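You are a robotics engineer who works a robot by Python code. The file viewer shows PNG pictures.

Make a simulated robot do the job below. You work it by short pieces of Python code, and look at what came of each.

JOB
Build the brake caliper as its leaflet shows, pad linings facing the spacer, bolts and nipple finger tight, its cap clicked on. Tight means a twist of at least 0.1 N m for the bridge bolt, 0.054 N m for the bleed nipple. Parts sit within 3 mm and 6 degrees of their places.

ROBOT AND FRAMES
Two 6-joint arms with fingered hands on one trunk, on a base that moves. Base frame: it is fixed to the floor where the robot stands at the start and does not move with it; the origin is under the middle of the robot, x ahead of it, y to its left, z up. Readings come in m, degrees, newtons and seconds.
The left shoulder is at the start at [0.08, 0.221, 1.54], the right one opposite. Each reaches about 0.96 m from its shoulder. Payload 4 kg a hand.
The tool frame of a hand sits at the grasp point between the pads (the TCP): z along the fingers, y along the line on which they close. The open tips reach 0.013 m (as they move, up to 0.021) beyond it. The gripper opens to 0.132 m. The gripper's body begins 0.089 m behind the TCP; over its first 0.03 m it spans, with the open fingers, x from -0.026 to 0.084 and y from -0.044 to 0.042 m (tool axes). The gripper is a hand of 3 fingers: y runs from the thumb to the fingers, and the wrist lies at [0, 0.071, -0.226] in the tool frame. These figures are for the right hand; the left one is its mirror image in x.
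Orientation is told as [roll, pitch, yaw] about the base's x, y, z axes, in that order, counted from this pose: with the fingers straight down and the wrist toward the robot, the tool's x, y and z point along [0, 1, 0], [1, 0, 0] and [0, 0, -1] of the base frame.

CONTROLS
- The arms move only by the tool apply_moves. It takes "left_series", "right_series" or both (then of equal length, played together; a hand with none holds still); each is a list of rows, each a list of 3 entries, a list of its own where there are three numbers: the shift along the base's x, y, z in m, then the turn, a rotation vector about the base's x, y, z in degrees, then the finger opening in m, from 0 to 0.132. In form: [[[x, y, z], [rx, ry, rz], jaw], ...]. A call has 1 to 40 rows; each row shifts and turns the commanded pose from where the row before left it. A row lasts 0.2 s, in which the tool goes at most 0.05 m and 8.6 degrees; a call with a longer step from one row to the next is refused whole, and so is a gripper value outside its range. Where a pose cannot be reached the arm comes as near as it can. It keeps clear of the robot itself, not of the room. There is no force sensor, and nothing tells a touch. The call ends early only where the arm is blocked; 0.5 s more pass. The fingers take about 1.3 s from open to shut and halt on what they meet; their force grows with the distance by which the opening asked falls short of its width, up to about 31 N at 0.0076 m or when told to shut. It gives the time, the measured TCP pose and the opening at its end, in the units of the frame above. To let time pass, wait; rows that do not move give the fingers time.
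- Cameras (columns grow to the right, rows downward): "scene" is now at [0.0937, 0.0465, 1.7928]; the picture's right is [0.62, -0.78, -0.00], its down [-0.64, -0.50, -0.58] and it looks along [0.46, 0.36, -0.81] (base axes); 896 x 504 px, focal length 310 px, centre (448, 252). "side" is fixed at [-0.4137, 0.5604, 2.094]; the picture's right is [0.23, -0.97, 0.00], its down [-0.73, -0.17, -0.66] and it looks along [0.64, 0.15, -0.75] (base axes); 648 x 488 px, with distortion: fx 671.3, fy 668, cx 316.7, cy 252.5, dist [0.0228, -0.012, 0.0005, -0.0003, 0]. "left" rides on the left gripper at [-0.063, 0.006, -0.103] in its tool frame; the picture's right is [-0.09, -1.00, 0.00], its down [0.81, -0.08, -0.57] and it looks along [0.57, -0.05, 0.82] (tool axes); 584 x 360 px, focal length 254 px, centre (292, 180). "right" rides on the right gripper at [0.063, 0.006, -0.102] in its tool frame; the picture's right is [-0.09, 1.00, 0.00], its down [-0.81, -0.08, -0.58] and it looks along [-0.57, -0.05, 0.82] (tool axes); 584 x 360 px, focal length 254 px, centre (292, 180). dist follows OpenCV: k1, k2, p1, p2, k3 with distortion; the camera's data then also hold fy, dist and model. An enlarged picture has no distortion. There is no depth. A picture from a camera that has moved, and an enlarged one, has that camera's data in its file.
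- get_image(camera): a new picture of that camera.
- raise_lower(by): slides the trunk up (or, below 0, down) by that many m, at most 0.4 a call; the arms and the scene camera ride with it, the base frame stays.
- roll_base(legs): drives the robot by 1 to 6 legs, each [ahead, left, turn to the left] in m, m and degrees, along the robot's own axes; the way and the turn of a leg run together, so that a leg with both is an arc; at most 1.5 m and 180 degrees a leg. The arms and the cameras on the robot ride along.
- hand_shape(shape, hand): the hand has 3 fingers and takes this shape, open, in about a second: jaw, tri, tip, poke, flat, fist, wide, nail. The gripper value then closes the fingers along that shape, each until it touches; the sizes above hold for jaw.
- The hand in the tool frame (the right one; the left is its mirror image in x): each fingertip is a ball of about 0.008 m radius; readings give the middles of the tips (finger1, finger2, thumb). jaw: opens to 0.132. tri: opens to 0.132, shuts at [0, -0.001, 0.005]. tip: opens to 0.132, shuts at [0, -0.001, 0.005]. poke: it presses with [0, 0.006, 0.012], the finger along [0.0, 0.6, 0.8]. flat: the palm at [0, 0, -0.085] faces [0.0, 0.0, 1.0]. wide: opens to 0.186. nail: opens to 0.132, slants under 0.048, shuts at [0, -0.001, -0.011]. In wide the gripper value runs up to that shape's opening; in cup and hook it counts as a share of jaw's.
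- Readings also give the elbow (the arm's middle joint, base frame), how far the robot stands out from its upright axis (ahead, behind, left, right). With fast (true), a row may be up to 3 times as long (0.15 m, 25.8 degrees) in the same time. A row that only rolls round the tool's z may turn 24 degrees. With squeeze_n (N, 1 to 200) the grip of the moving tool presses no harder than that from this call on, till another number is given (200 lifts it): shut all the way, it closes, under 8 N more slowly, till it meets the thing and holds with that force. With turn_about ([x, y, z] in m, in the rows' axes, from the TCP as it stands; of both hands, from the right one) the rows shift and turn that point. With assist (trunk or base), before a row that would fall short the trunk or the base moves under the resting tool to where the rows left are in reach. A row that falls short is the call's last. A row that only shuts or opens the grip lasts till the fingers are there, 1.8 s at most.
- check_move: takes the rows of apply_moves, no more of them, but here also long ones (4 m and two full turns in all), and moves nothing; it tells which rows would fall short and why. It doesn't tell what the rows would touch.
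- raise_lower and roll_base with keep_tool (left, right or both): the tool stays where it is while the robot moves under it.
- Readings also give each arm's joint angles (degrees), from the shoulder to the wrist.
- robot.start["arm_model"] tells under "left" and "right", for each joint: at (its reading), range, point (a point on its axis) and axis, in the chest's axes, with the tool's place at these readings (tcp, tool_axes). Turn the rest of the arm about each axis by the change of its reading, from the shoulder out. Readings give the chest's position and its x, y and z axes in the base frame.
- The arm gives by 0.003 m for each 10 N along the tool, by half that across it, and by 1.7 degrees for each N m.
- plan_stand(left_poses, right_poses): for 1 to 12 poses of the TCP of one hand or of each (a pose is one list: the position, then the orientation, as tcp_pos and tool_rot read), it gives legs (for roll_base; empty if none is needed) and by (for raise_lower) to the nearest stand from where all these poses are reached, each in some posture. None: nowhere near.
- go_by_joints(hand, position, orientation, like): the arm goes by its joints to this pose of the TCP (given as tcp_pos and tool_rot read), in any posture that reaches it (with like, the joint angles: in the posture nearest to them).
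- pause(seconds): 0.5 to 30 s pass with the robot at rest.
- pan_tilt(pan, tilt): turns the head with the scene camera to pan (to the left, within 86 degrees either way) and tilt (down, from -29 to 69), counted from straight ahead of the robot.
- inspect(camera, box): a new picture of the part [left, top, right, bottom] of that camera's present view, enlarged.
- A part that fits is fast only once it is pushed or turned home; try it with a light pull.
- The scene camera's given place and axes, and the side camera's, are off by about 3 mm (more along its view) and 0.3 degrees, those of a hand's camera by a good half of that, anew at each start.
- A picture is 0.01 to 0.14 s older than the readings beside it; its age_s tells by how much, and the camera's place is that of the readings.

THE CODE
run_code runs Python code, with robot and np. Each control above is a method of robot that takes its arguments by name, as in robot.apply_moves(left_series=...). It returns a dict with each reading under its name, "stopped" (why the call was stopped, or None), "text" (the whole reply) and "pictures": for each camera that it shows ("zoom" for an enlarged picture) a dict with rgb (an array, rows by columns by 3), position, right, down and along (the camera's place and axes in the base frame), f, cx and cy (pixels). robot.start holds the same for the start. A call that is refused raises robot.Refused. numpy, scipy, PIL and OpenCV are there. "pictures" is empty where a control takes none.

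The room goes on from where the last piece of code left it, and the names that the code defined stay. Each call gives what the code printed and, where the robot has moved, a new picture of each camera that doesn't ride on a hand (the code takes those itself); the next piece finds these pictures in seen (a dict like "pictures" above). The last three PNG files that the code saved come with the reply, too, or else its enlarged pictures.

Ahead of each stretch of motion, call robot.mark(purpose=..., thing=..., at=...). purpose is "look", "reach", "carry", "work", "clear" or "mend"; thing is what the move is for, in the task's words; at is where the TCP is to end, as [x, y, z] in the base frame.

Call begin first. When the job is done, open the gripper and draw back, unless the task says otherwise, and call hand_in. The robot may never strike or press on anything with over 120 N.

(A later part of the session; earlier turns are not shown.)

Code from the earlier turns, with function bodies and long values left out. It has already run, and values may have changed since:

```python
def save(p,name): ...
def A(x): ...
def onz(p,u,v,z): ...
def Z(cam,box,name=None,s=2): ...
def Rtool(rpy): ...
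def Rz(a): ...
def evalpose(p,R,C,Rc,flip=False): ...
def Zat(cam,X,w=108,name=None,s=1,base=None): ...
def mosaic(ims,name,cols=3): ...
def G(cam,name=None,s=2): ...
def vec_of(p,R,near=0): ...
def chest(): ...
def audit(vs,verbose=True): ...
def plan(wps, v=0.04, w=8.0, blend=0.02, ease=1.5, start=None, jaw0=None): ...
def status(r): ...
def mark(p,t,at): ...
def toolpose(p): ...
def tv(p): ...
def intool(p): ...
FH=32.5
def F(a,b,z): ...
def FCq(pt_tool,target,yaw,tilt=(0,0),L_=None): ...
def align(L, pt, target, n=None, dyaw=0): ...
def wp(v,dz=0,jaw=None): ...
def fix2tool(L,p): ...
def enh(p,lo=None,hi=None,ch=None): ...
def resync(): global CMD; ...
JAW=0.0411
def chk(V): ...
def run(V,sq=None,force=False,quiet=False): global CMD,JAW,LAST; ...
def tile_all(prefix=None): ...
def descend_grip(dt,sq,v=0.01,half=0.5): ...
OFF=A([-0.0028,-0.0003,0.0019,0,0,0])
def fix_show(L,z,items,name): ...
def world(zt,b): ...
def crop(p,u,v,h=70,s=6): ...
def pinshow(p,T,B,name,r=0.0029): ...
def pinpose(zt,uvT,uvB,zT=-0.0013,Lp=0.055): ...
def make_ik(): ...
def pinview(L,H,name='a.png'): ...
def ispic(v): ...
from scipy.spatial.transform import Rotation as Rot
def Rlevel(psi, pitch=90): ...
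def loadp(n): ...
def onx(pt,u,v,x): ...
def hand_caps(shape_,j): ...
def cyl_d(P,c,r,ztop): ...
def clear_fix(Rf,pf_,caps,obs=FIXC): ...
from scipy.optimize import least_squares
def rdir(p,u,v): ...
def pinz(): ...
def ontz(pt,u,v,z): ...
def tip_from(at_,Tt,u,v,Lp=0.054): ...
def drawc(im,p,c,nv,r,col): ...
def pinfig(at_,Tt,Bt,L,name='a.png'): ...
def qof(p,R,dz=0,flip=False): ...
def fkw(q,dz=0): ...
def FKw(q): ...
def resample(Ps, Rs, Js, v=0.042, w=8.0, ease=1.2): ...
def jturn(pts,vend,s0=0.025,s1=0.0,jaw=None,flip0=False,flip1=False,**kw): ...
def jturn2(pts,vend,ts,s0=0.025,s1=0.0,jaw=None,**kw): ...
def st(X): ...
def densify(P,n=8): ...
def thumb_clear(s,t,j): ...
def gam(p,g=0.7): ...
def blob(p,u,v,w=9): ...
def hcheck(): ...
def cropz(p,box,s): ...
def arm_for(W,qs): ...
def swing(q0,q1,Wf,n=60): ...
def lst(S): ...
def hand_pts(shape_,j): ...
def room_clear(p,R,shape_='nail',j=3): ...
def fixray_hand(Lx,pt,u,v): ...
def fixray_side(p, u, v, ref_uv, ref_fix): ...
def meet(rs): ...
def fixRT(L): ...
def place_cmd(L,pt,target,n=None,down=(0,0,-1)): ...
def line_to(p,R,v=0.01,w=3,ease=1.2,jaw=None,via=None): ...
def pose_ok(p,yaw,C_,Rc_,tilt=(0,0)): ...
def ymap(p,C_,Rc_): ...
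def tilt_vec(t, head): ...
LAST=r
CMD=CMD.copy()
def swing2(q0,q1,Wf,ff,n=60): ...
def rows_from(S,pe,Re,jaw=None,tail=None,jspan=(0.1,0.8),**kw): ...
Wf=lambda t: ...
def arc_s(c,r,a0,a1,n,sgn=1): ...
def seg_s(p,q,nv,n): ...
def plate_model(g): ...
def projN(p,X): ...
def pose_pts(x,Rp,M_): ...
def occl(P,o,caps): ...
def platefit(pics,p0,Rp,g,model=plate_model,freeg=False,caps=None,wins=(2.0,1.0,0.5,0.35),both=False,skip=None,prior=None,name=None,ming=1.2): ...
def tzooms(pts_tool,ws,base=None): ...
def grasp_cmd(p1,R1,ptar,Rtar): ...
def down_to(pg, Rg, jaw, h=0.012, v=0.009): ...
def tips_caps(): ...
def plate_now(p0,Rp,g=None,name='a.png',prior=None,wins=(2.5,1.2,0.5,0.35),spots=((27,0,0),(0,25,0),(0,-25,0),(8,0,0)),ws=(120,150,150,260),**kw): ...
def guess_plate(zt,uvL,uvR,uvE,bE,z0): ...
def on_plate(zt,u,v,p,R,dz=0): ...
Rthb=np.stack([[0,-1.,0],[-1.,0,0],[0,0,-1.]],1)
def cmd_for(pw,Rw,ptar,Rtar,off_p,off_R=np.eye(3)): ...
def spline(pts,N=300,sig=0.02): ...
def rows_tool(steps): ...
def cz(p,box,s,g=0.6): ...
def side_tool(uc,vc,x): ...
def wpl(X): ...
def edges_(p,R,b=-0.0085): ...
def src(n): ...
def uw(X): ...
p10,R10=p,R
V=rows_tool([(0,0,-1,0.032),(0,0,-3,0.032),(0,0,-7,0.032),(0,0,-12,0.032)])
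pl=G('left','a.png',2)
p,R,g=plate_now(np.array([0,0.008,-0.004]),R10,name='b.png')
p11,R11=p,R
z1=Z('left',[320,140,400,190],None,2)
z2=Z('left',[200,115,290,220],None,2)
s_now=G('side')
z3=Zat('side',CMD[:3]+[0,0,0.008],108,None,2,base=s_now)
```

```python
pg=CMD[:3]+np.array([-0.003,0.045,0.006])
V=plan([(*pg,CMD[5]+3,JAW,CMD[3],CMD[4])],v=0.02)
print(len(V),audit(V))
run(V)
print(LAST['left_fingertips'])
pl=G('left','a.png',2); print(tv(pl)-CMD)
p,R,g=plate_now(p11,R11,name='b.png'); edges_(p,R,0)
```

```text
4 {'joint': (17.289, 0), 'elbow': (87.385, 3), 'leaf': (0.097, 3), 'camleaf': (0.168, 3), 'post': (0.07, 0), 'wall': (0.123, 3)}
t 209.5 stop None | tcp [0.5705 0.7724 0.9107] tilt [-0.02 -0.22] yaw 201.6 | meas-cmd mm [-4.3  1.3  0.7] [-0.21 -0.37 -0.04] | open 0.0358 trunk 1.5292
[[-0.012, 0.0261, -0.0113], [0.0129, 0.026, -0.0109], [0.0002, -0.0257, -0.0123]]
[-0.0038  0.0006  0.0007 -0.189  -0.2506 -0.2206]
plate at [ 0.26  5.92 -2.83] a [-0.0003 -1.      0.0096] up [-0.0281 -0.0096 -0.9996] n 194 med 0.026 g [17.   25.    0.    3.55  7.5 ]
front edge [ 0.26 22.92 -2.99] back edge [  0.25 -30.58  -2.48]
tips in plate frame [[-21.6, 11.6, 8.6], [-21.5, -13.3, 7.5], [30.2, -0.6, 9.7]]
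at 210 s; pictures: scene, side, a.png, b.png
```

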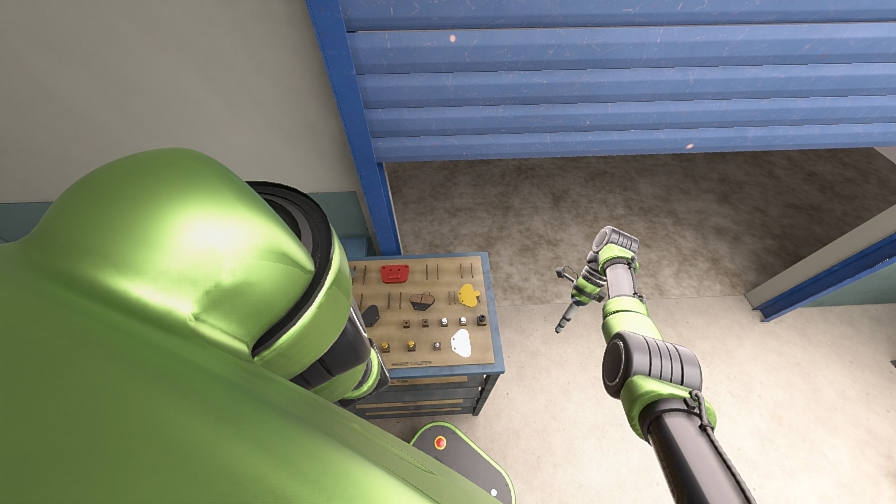

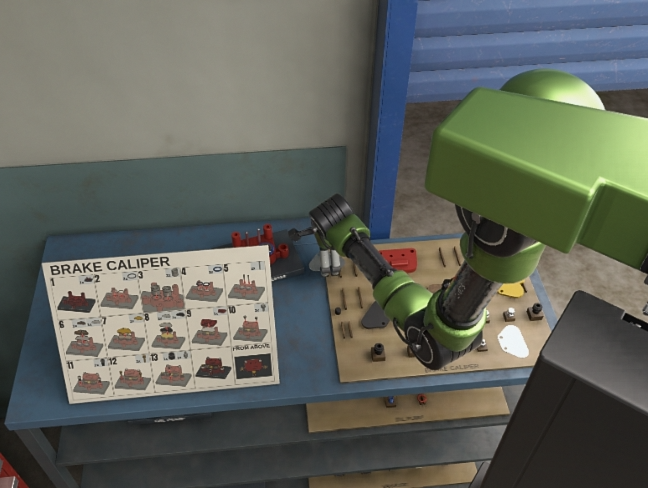

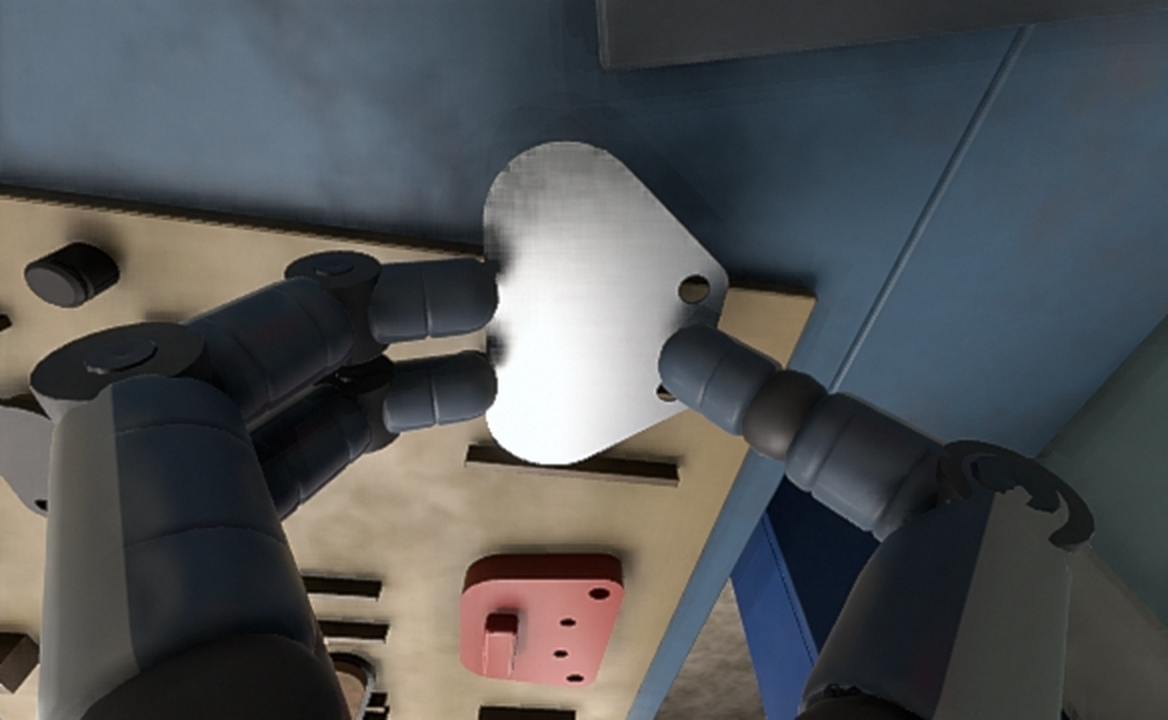

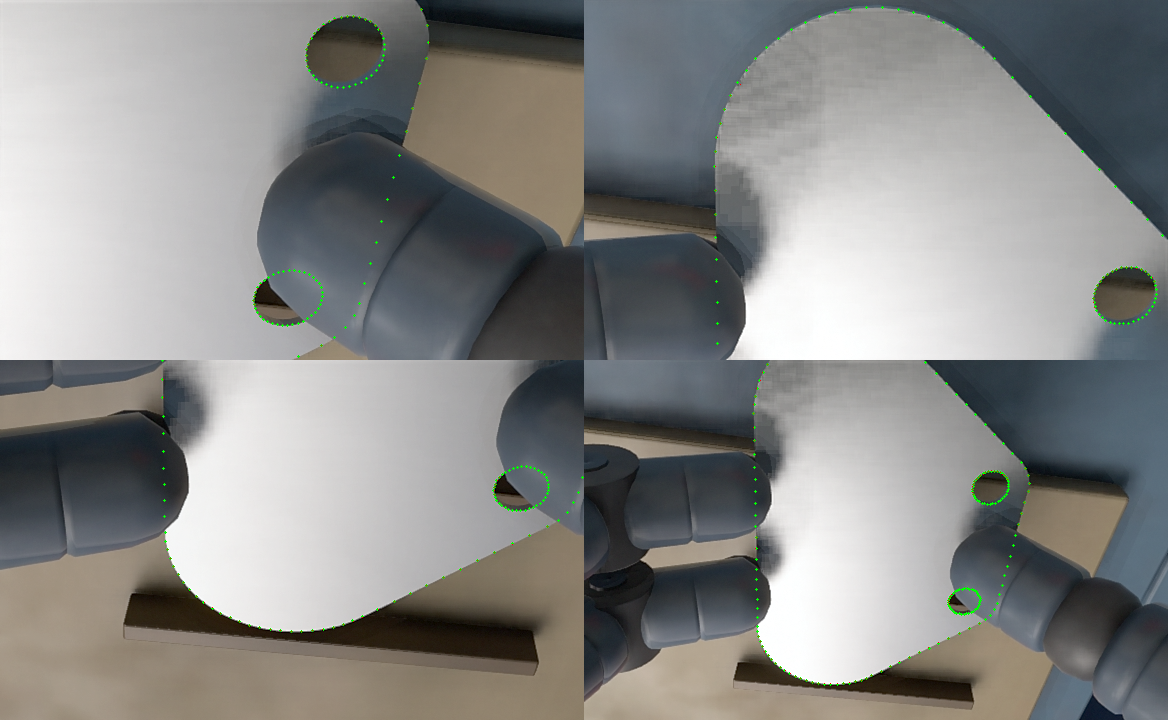

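```python
p11,R11=p,R
C_,Rc_=chest()
for dz in (0.0,0.03,0.05):
  for zt in (0.055,0.0082):
    pg,Rg=cmd_for(F(0,0,zt),Rz(FH),p11,R11,OFF[:3]); v=vec_of(pg,Rg,212)
    e=evalpose(pg,Rg,C_+[0,0,dz],Rc_); print(dz,zt,v.round(4),e[0].round(1),round(e[1],1),round(e[2],3),room_clear(pg,Rg,'nail',50))
```

```text
0.0 0.055 [  0.5584   0.9344   0.9792   1.6539   0.4021 212.4737] [ 78.   21.9   0.   75.7  15.9 -60.  152.7] 19.3 0.029 (np.float64(0.208), np.float64(0.062), np.float64(0.979))
0.0 0.0082 [  0.5584   0.9344   0.9324   1.6539   0.4021 212.4737] [ 78.   22.3   0.   67.4  17.4 -52.4 149.9] 22.1 0.014 (np.float64(0.208), np.float64(0.062), np.float64(0.932))
0.03 0.055 [  0.5584   0.9344   0.9792   1.6539   0.4021 212.4737] [ 78.   22.    0.   70.6  16.8 -55.2 151. ] 21.0 0.034 (np.float64(0.208), np.float64(0.062), np.float64(0.979))
0.03 0.0082 [  0.5584   0.9344   0.9324   1.6539   0.4021 212.4737] [ 78.   23.2   0.   60.9  18.9 -47.1 147.7] 24.3 0.017 (np.float64(0.208), np.float64(0.062), np.float64(0.932))
0.05 0.055 [  0.5584   0.9344   0.9792   1.6539   0.4021 212.4737] [ 78.   22.3   0.   66.7  17.6 -51.8 149.7] 22.3 0.038 (np.float64(0.208), np.float64(0.062), np.float64(0.979))
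0.05 0.0082 [  0.5584   0.9344   0.9324   1.6539   0.4021 212.4737] [ 78.   24.2   0.   55.8  20.2 -43.3 145.8] 26.2 0.019 (np.float64(0.208), np.float64(0.062), np.float64(0.932))
at 210 s; pictures: none, as the robot has not moved
```

```python
pg,Rg=cmd_for(F(0,0,0.043+0.0012+0.012),Rz(FH),p11,R11,OFF[:3])
mark('carry','shim',pg)
r=robot.raise_lower(by=0.05); LAST=r; CMD[2]+=0.05; status(r)
C,Rc=chest()
V=line_to(pg,Rg,v=0.025,w=4,via=[np.r_[CMD[:2]+(pg[:2]-CMD[:2])*0.3,pg[2]+0.004],np.r_[CMD[:2]+(pg[:2]-CMD[:2])*0.8,pg[2]+0.004]])
print(V.round(4)); print(audit(V))
p,R,g=plate_now(p11,R11,name='b.png'); edges_(p,R,0)
```

```text
t 210.9 stop None | tcp [0.5712 0.7729 0.9614] tilt [-0.02 -0.22] yaw 201.6 | meas-cmd mm [-3.6  1.8  1.4] [-0.21 -0.37 -0.04] | open 0.0315 trunk 1.5785
[[  0.5738   0.7803   0.9646   0.2788   0.1563 202.3021   0.032 ]
 [  0.5716   0.8025   0.9756   0.4955   0.1784 203.8859   0.032 ]
 [  0.5693   0.8253   0.9844   0.7125   0.2067 205.4772   0.032 ]
 [  0.5669   0.85     0.9844   0.9276   0.2409 207.0611   0.032 ]
 [  0.5644   0.8748   0.9844   1.1417   0.2809 208.645    0.032 ]
 [  0.5619   0.8995   0.9844   1.3546   0.3269 210.2291   0.032 ]
 [  0.5595   0.9241   0.9817   1.5662   0.3788 211.8137   0.032 ]
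 [  0.5584   0.9344   0.9804   1.6539   0.4021 212.4737   0.032 ]]
{'joint': (19.01, 0), 'elbow': (67.181, 7), 'leaf': (0.039, 7), 'camleaf': (0.13, 2), 'post': (0.092, 0), 'wall': (0.086, 7)}
plate at [-0.86  5.17 -0.88] a [ 0.0112 -0.9915  0.13  ] up [-0.1026 -0.1304 -0.9861] n 85 med 0.108 g [17.   25.    0.    3.55  7.5 ]
front edge [-1.05 22.03 -3.09] back edge [ -0.45 -31.01   3.87]
tips in plate frame [[-20.6, 10.1, 8.1], [-20.3, -13.6, 5.7], [27.2, -2.4, 14.9]]
at 211 s; pictures: scene, side, b.png
```

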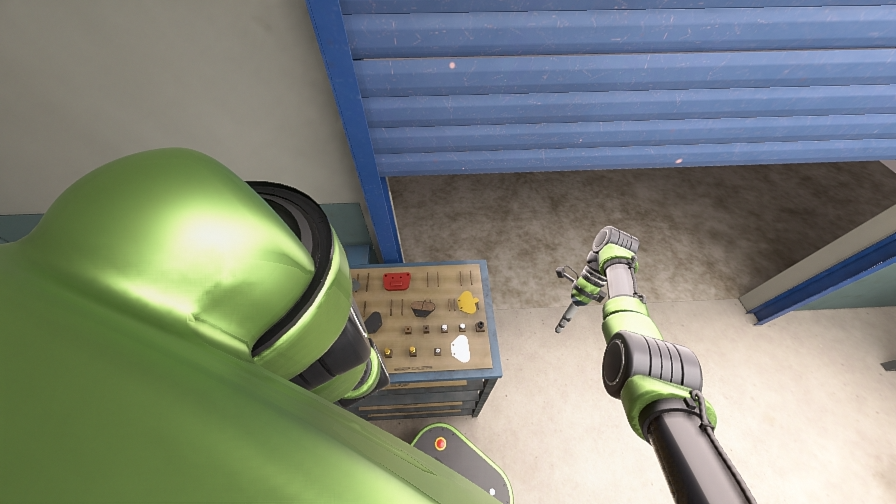

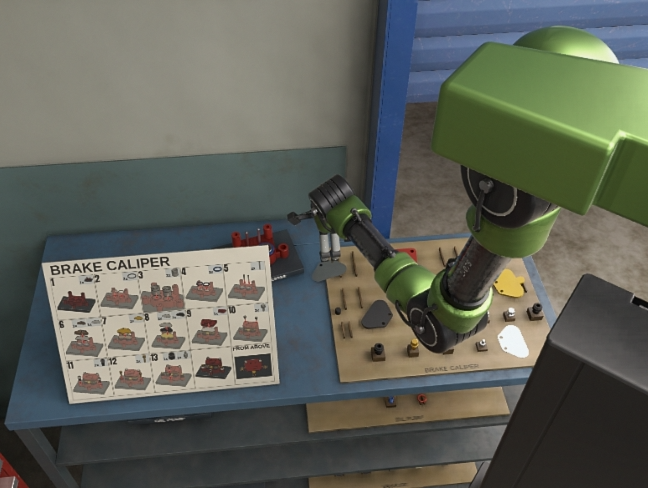

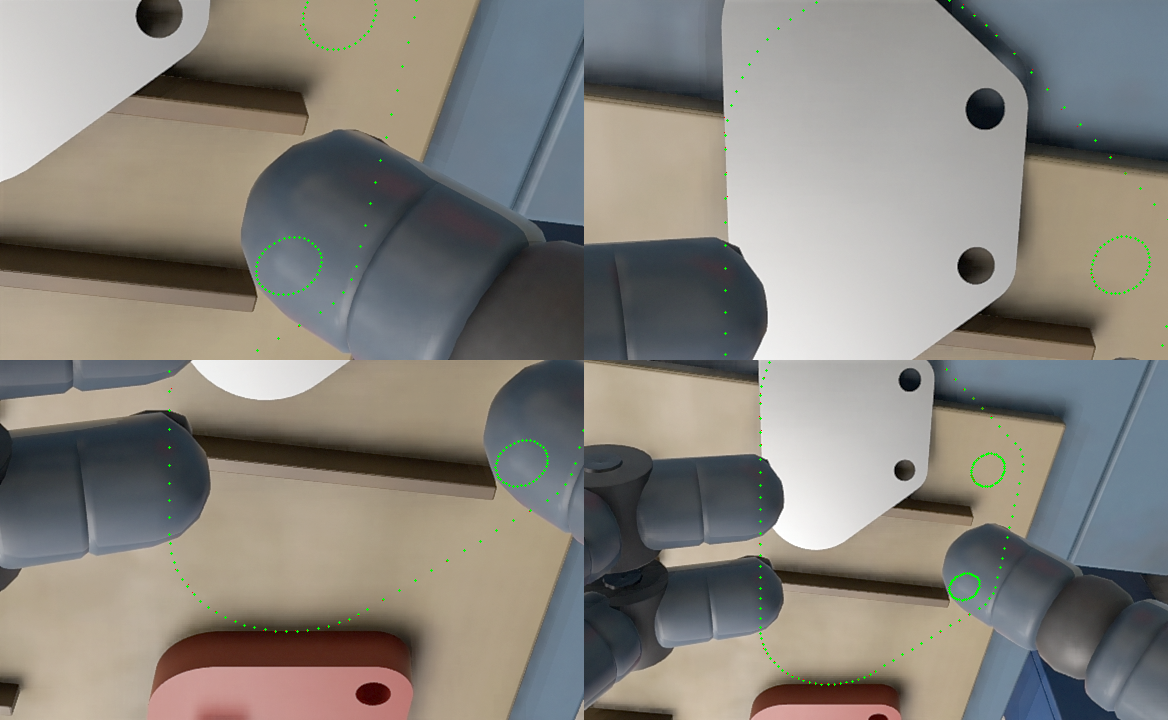

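```python
pl=G('left','a.png',2); print(tv(pl)-CMD); print(LAST['left_fingertips'])
s_now=G('side')
z3=Zat('side',np.array([0.57,0.775,0.90]),108,None,2,base=s_now); save(gam(z3,0.7),'c.png')
zS=Z('left',[200,40,360,190],None,2); save(gam(zS,0.7),'b.png')
```

```text
[-0.0034  0.0023  0.0011 -0.177  -0.2759 -0.1995]
[[-0.0124, 0.0233, -0.0105], [0.0115, 0.0232, -0.0105], [-0.0001, -0.025, -0.0123]]
at 211 s; pictures: a.png, c.png, b.png
```

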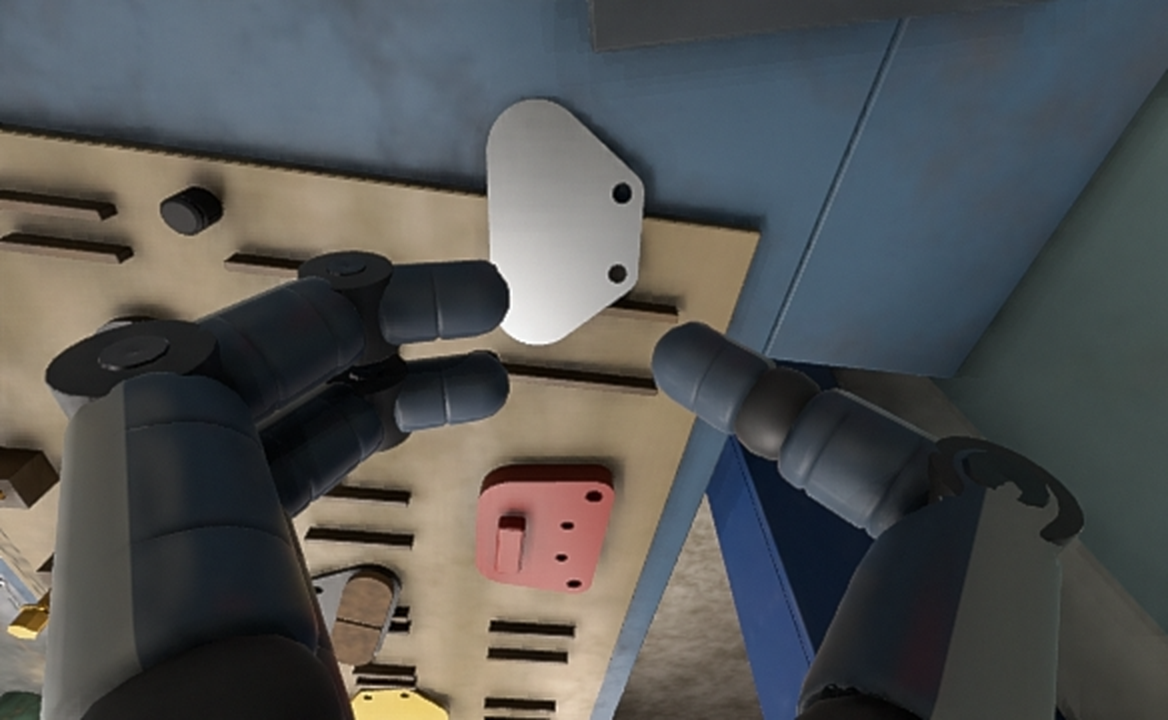

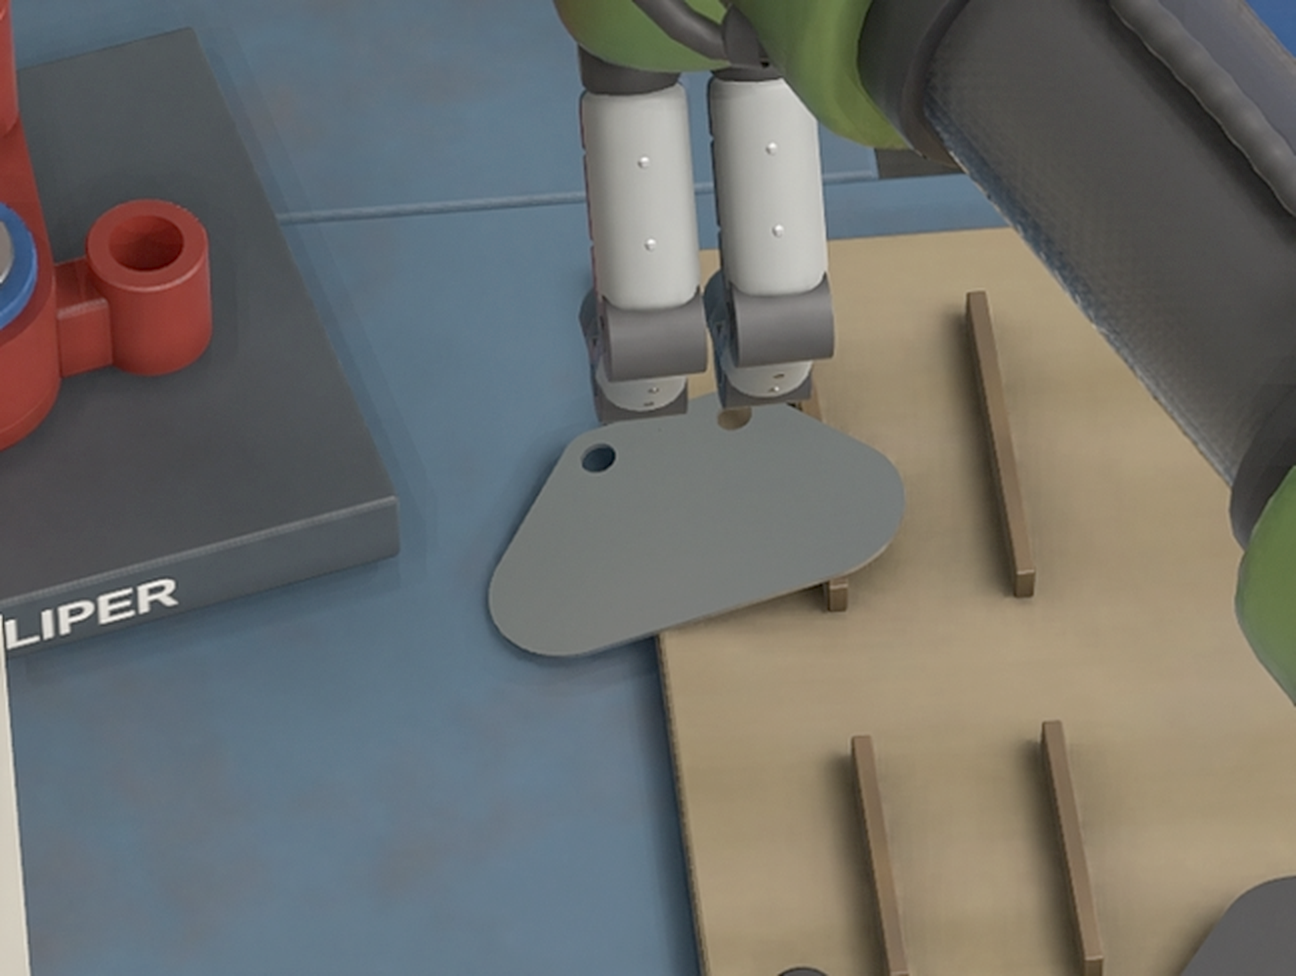

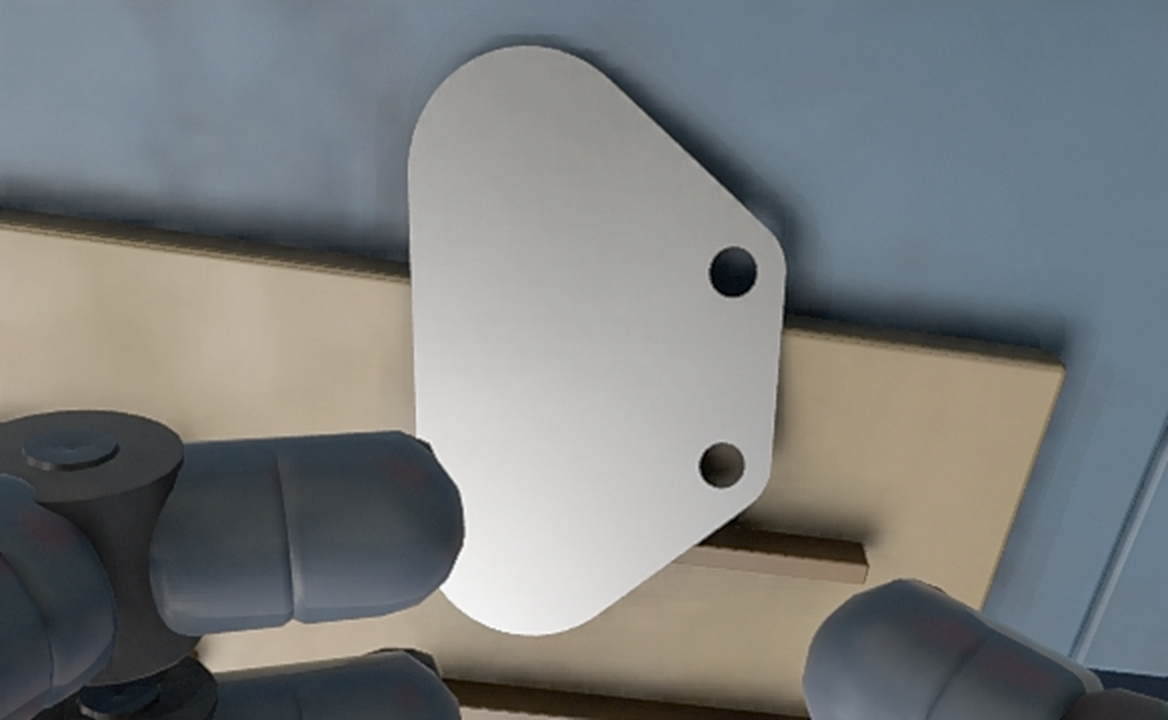

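```python
pr=G('right','a.png',2)
Rr=Rtool(LAST['right_tool_rot']); tr=A(LAST['right_tcp_pos'])
ims=[]
for ft in LAST['right_fingertips']:
    z=Zat('right',tr+Rr@A(ft),70,None,1,base=pr); ims.append(gam(z,0.6)['rgb'])
mosaic(ims,'b.png',2)
sc=G('scene'); z=Zat('scene',tr+Rr@A(LAST['right_fingertips'][2]),100,None,1.5,base=sc); save(gam(z,0.7),'c.png')
```

```text
at 211 s; pictures: a.png, b.png, c.png
```

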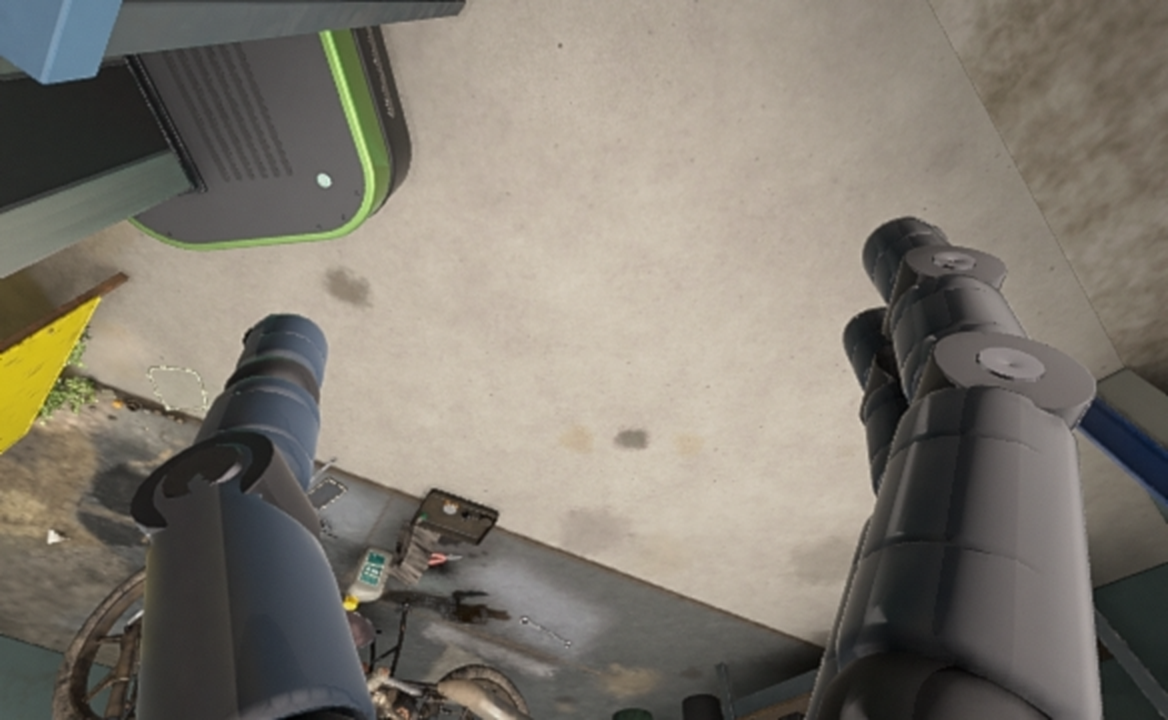

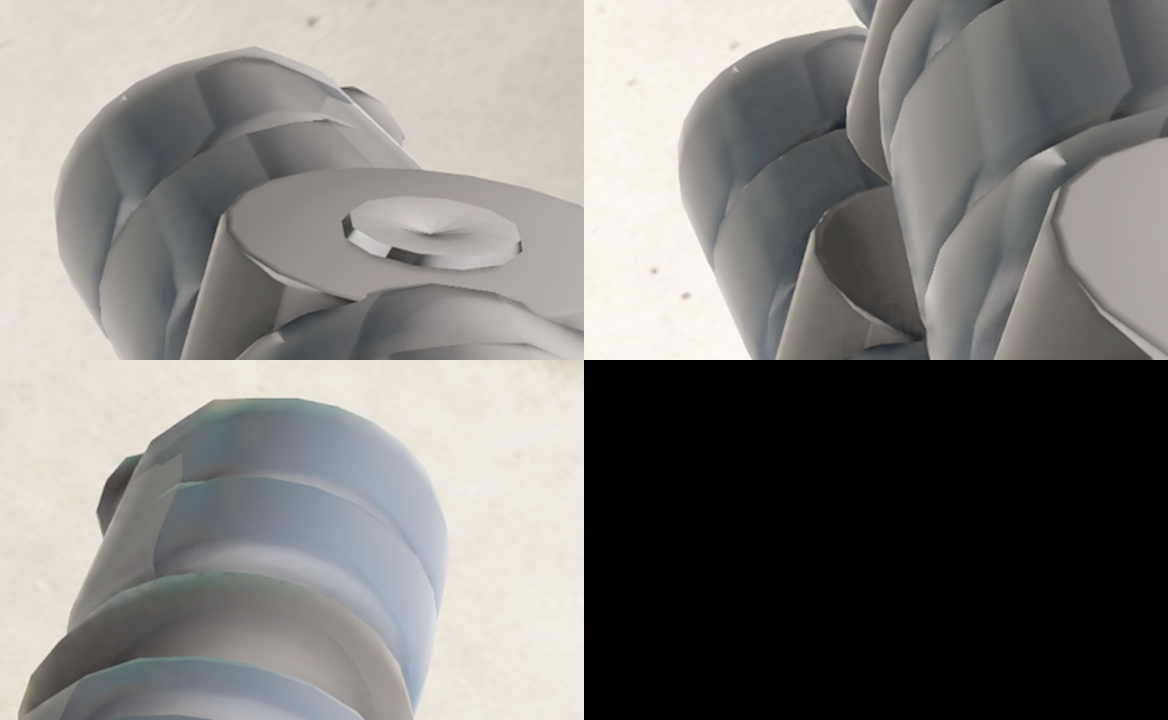

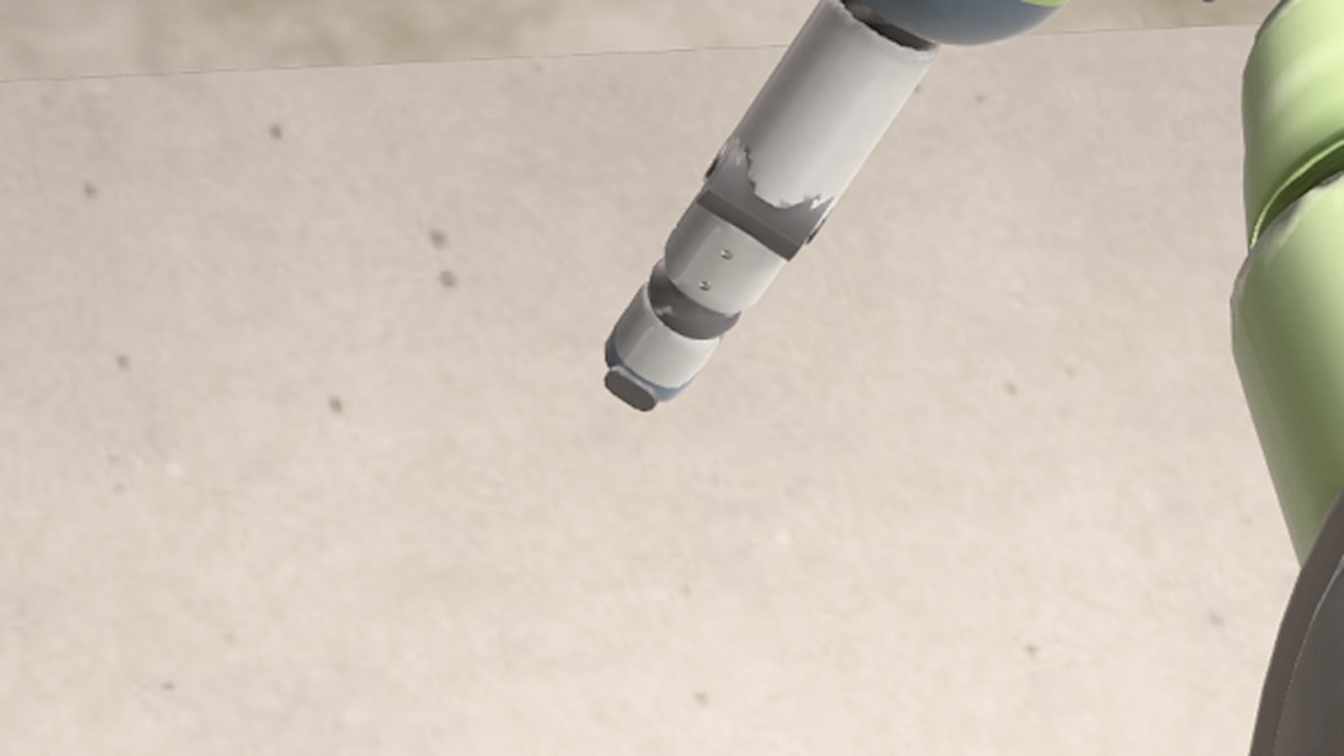

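```python
def guess2(zt,uvs,pts,p0,Rb):
    def res(y):
        R=Rot.from_rotvec(y[3:]).as_matrix()@Rb; P=y[:3]+np.array(pts)/1000@R.T
        return np.r_[(projN(zt,P)-np.array(uvs)).ravel(),y[3:]*5]
    y=least_squares(res,np.r_[p0,0,0,0]).x; return y[:3],Rot.from_rotvec(y[3:]).as_matrix()@Rb
p,R=guess2(intool(zS),[(733,271),(721,465),(528,45),(532,635)],[(29,14,0),(29,-14,0),(0,42,0),(0,-42,0)],[0,0.005,0.07],Rthb)
print(p,R)
p,R,g=plate_now(p,R,name='b.png',ws=(80,90,90,170))
pl=G('left'); pT,RT=toolpose(pl); pw=pT+RT@p; Rw=RT@R
print(uw(pw),Rw.round(3), np.degrees(np.arccos(Rw[2,2])),np.degrees(np.arctan2(Rw[1,0],Rw[0,0])))
for v in [(0,42,-1.2),(-17,12,-1.2),(-17,-12,-1.2),(36.5,0,-1.2),(-17,-25,-1.2),(0,-42,-1.2)]: print(v,uw(pw+Rw@A(v)/1000))
print('mat edge',uw(onz(zS,0,222,0.8875)),uw(onz(zS,400,281,0.8875)),uw(onz(zS,1060,368,0.8875)),'rail',uw(onz(zS,868,563,0.8955)),uw(onz(zS,864,583,0.8955)))
```

```text
[0.0043 0.016  0.0688] [[-0.0532 -0.9749 -0.2164]
 [-0.9976  0.0616 -0.0322]
 [ 0.0447  0.2141 -0.9758]]
plate at [ 4.47 15.89 69.54] a [-0.05   -0.9983  0.0284] up [-0.2371 -0.0157 -0.9714] n 262 med 0.023 g [17.   25.    0.    3.55  7.5 ]
[774.1 543.5 891.5] [[ 0.911 -0.406 -0.074]
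 [ 0.412  0.883  0.226]
 [-0.026 -0.237  0.971]] 13.77623014311376 24.309062532934693
(0, 42, -1.2) [769.9 583.8 880.4]
(-17, 12, -1.2) [756.  553.1 887.9]
(-17, -12, -1.2) [758.4 529.9 893.6]
(36.5, 0, -1.2) [810.4 546.7 889.4]
(-17, -25, -1.2) [759.7 517.4 896.7]
(0, -42, -1.2) [778.3 502.6 900.3]
mat edge [698.5 552.5 887.5] [754.1 552.  887.5] [852.8 552.6 887.5] rail [830.1 520.  895.5] [830.4 516.3 895.5]
at 211 s; pictures: b.png
```

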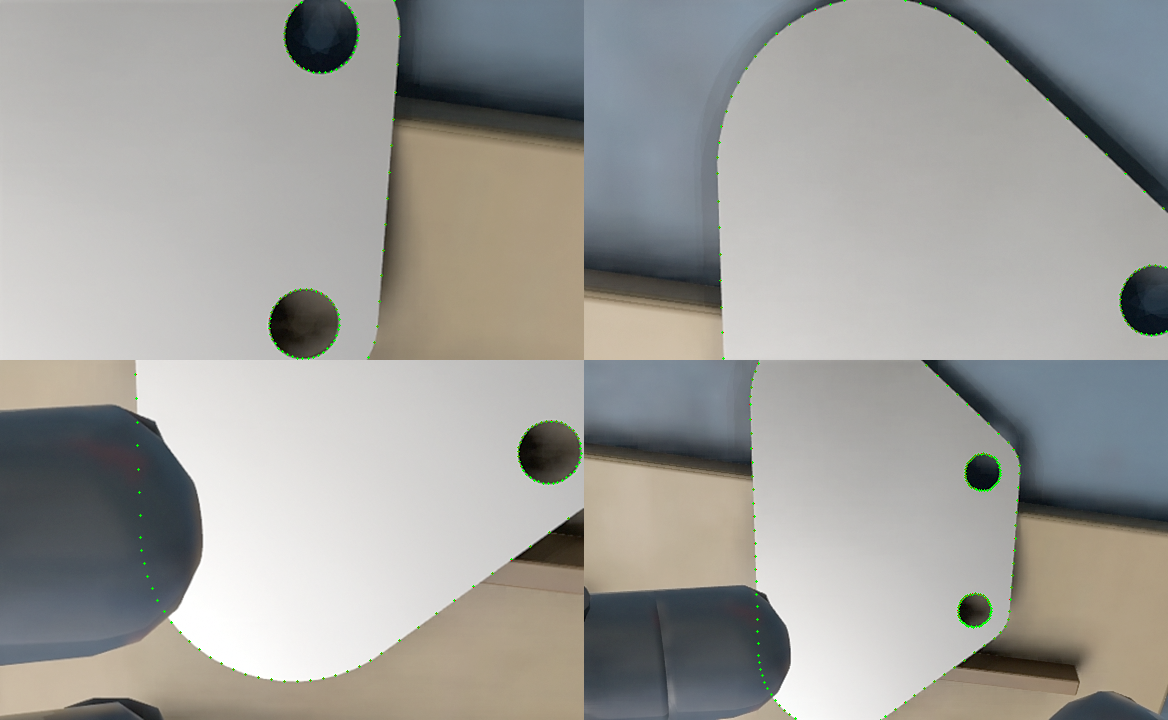

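```python
ptar=np.array([-0.0016,0.0080,-0.0039+0.007])
pg,Rg=grasp_cmd(p,R,ptar,Rthb)
print(vec_of(pg,Rg,200))
V=line_to(pg,Rg,v=0.025,w=5,jaw=0.048,via=[pg-Rg[:,2]*0.02])
V[:,6]=np.minimum(0.048,0.032+0.008*np.arange(1,len(V)+1))
print(V.round(4),audit(V))
mark('mend','shim',pg+Rg[:,2]*0.007)
run(V,sq=5)
print(LAST['left_fingertips'])
pl=G('left','a.png',2); print(tv(pl)-CMD)
p,R,g=plate_now(ptar,Rthb,name='b.png'); edges_(p,R,0)
```

```text
[  0.5692   0.7639   0.8936 -12.8972  -4.0672 204.7144]
[[  0.5737   0.7707   0.9527  -1.2447  -0.2753 201.9746   0.04  ]
 [  0.5711   0.7697   0.9353  -4.6738  -1.3272 202.773    0.048 ]
 [  0.5685   0.7686   0.9179  -8.0879  -2.427  203.5735   0.048 ]
 [  0.5687   0.7655   0.9007 -11.4862  -3.5747 204.3778   0.048 ]
 [  0.5692   0.7639   0.8936 -12.8972  -4.0672 204.7144   0.048 ]] {'joint': (19.572, 0), 'elbow': (69.962, 4), 'leaf': (0.061, 4), 'camleaf': (0.146, 0), 'post': (0.089, 0), 'wall': (0.124, 0)}
t 212.3 stop None | tcp [0.5664 0.7669 0.8961] tilt [-13.01  -4.5 ] yaw 204.97 | meas-cmd mm [-2.8  3.   2.5] [-0.12 -0.43  0.25] | open 0.0478 trunk 1.5786
[[-0.0113, 0.0324, -0.0113], [0.0119, 0.0318, -0.0103], [0.0005, -0.0322, -0.0117]]
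[-0.0025  0.0012  0.0019 -0.0908 -0.2688  0.0556]
plate at [-1.23  7.78  4.57] a [ 0.0059 -1.      0.0014] up [ 0.0013 -0.0014 -1.    ] n 281 med 0.031 g [17.   25.    0.    3.55  7.5 ]
front edge [-1.33 24.78  4.55] back edge [ -1.01 -28.72   4.62]
tips in plate frame [[-26.0, 9.5, 15.8], [-25.3, -13.7, 14.9], [38.7, -1.9, 16.3]]
at 212 s; pictures: scene, side, a.png, b.png
```

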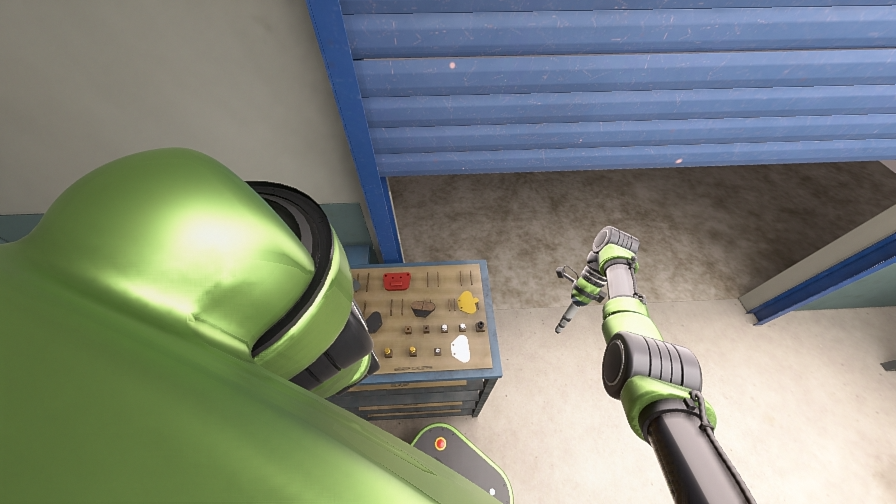

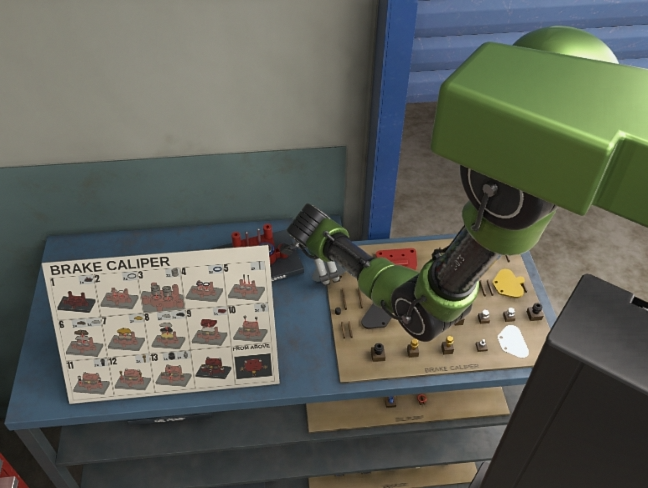

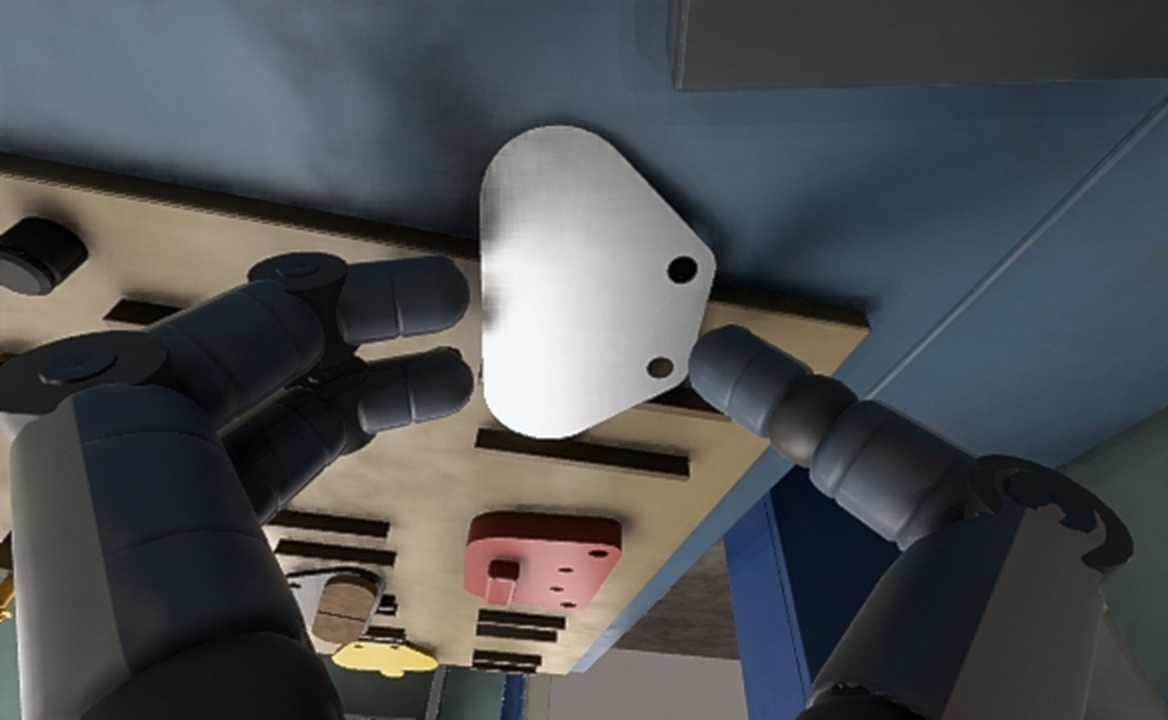

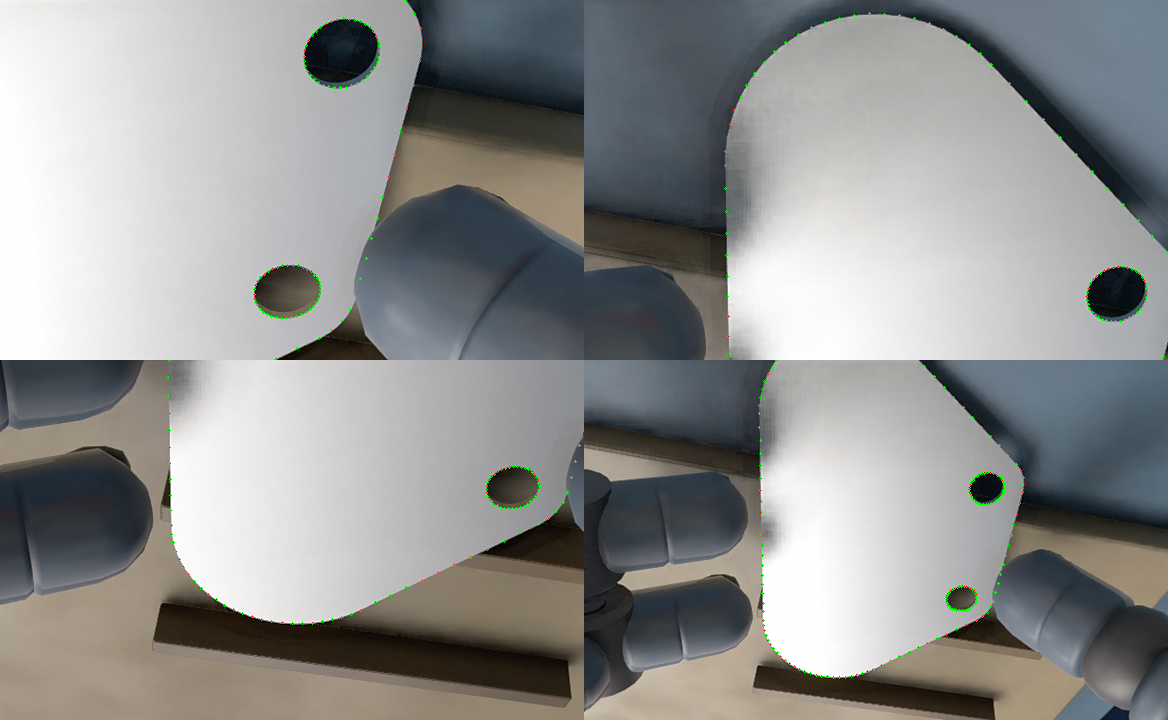

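```python
V=rows_tool([(0,-0.3,3.5,0.048),(0,-0.6,7.2,0.048),(0,-0.7,8.5,0.048)])
run(V,sq=5)
print(LAST['left_fingertips'])
pl=G('left','a.png',2); print(tv(pl)-CMD)
p,R,g=plate_now(np.array([-0.0012,0.0084,-0.0039]),R,name='b.png'); edges_(p,R,0)
```

```text
t 213.2 stop None | tcp [0.5663 0.7666 0.8885] tilt [-12.88  -4.55] yaw 204.96 | meas-cmd mm [-4.1  4.3  3.2] [ 0.02 -0.48  0.24] | open 0.0478 trunk 1.5792
[[-0.0113, 0.0324, -0.0113], [0.0119, 0.0318, -0.0103], [0.0005, -0.0322, -0.0117]]
[-0.0035  0.0019  0.0033  0.0458 -0.3995  0.0507]
plate at [-0.81  8.13 -2.97] a [ 0.0064 -1.      0.0045] up [-0.0001 -0.0045 -1.    ] n 262 med 0.026 g [17.   25.    0.    3.55  7.5 ]
front edge [-0.92 25.12 -3.05] back edge [ -0.58 -28.37  -2.81]
tips in plate frame [[-25.7, 9.9, 8.2], [-24.9, -13.3, 7.2], [39.0, -1.5, 8.9]]
at 213 s; pictures: scene, side, a.png, b.png
```

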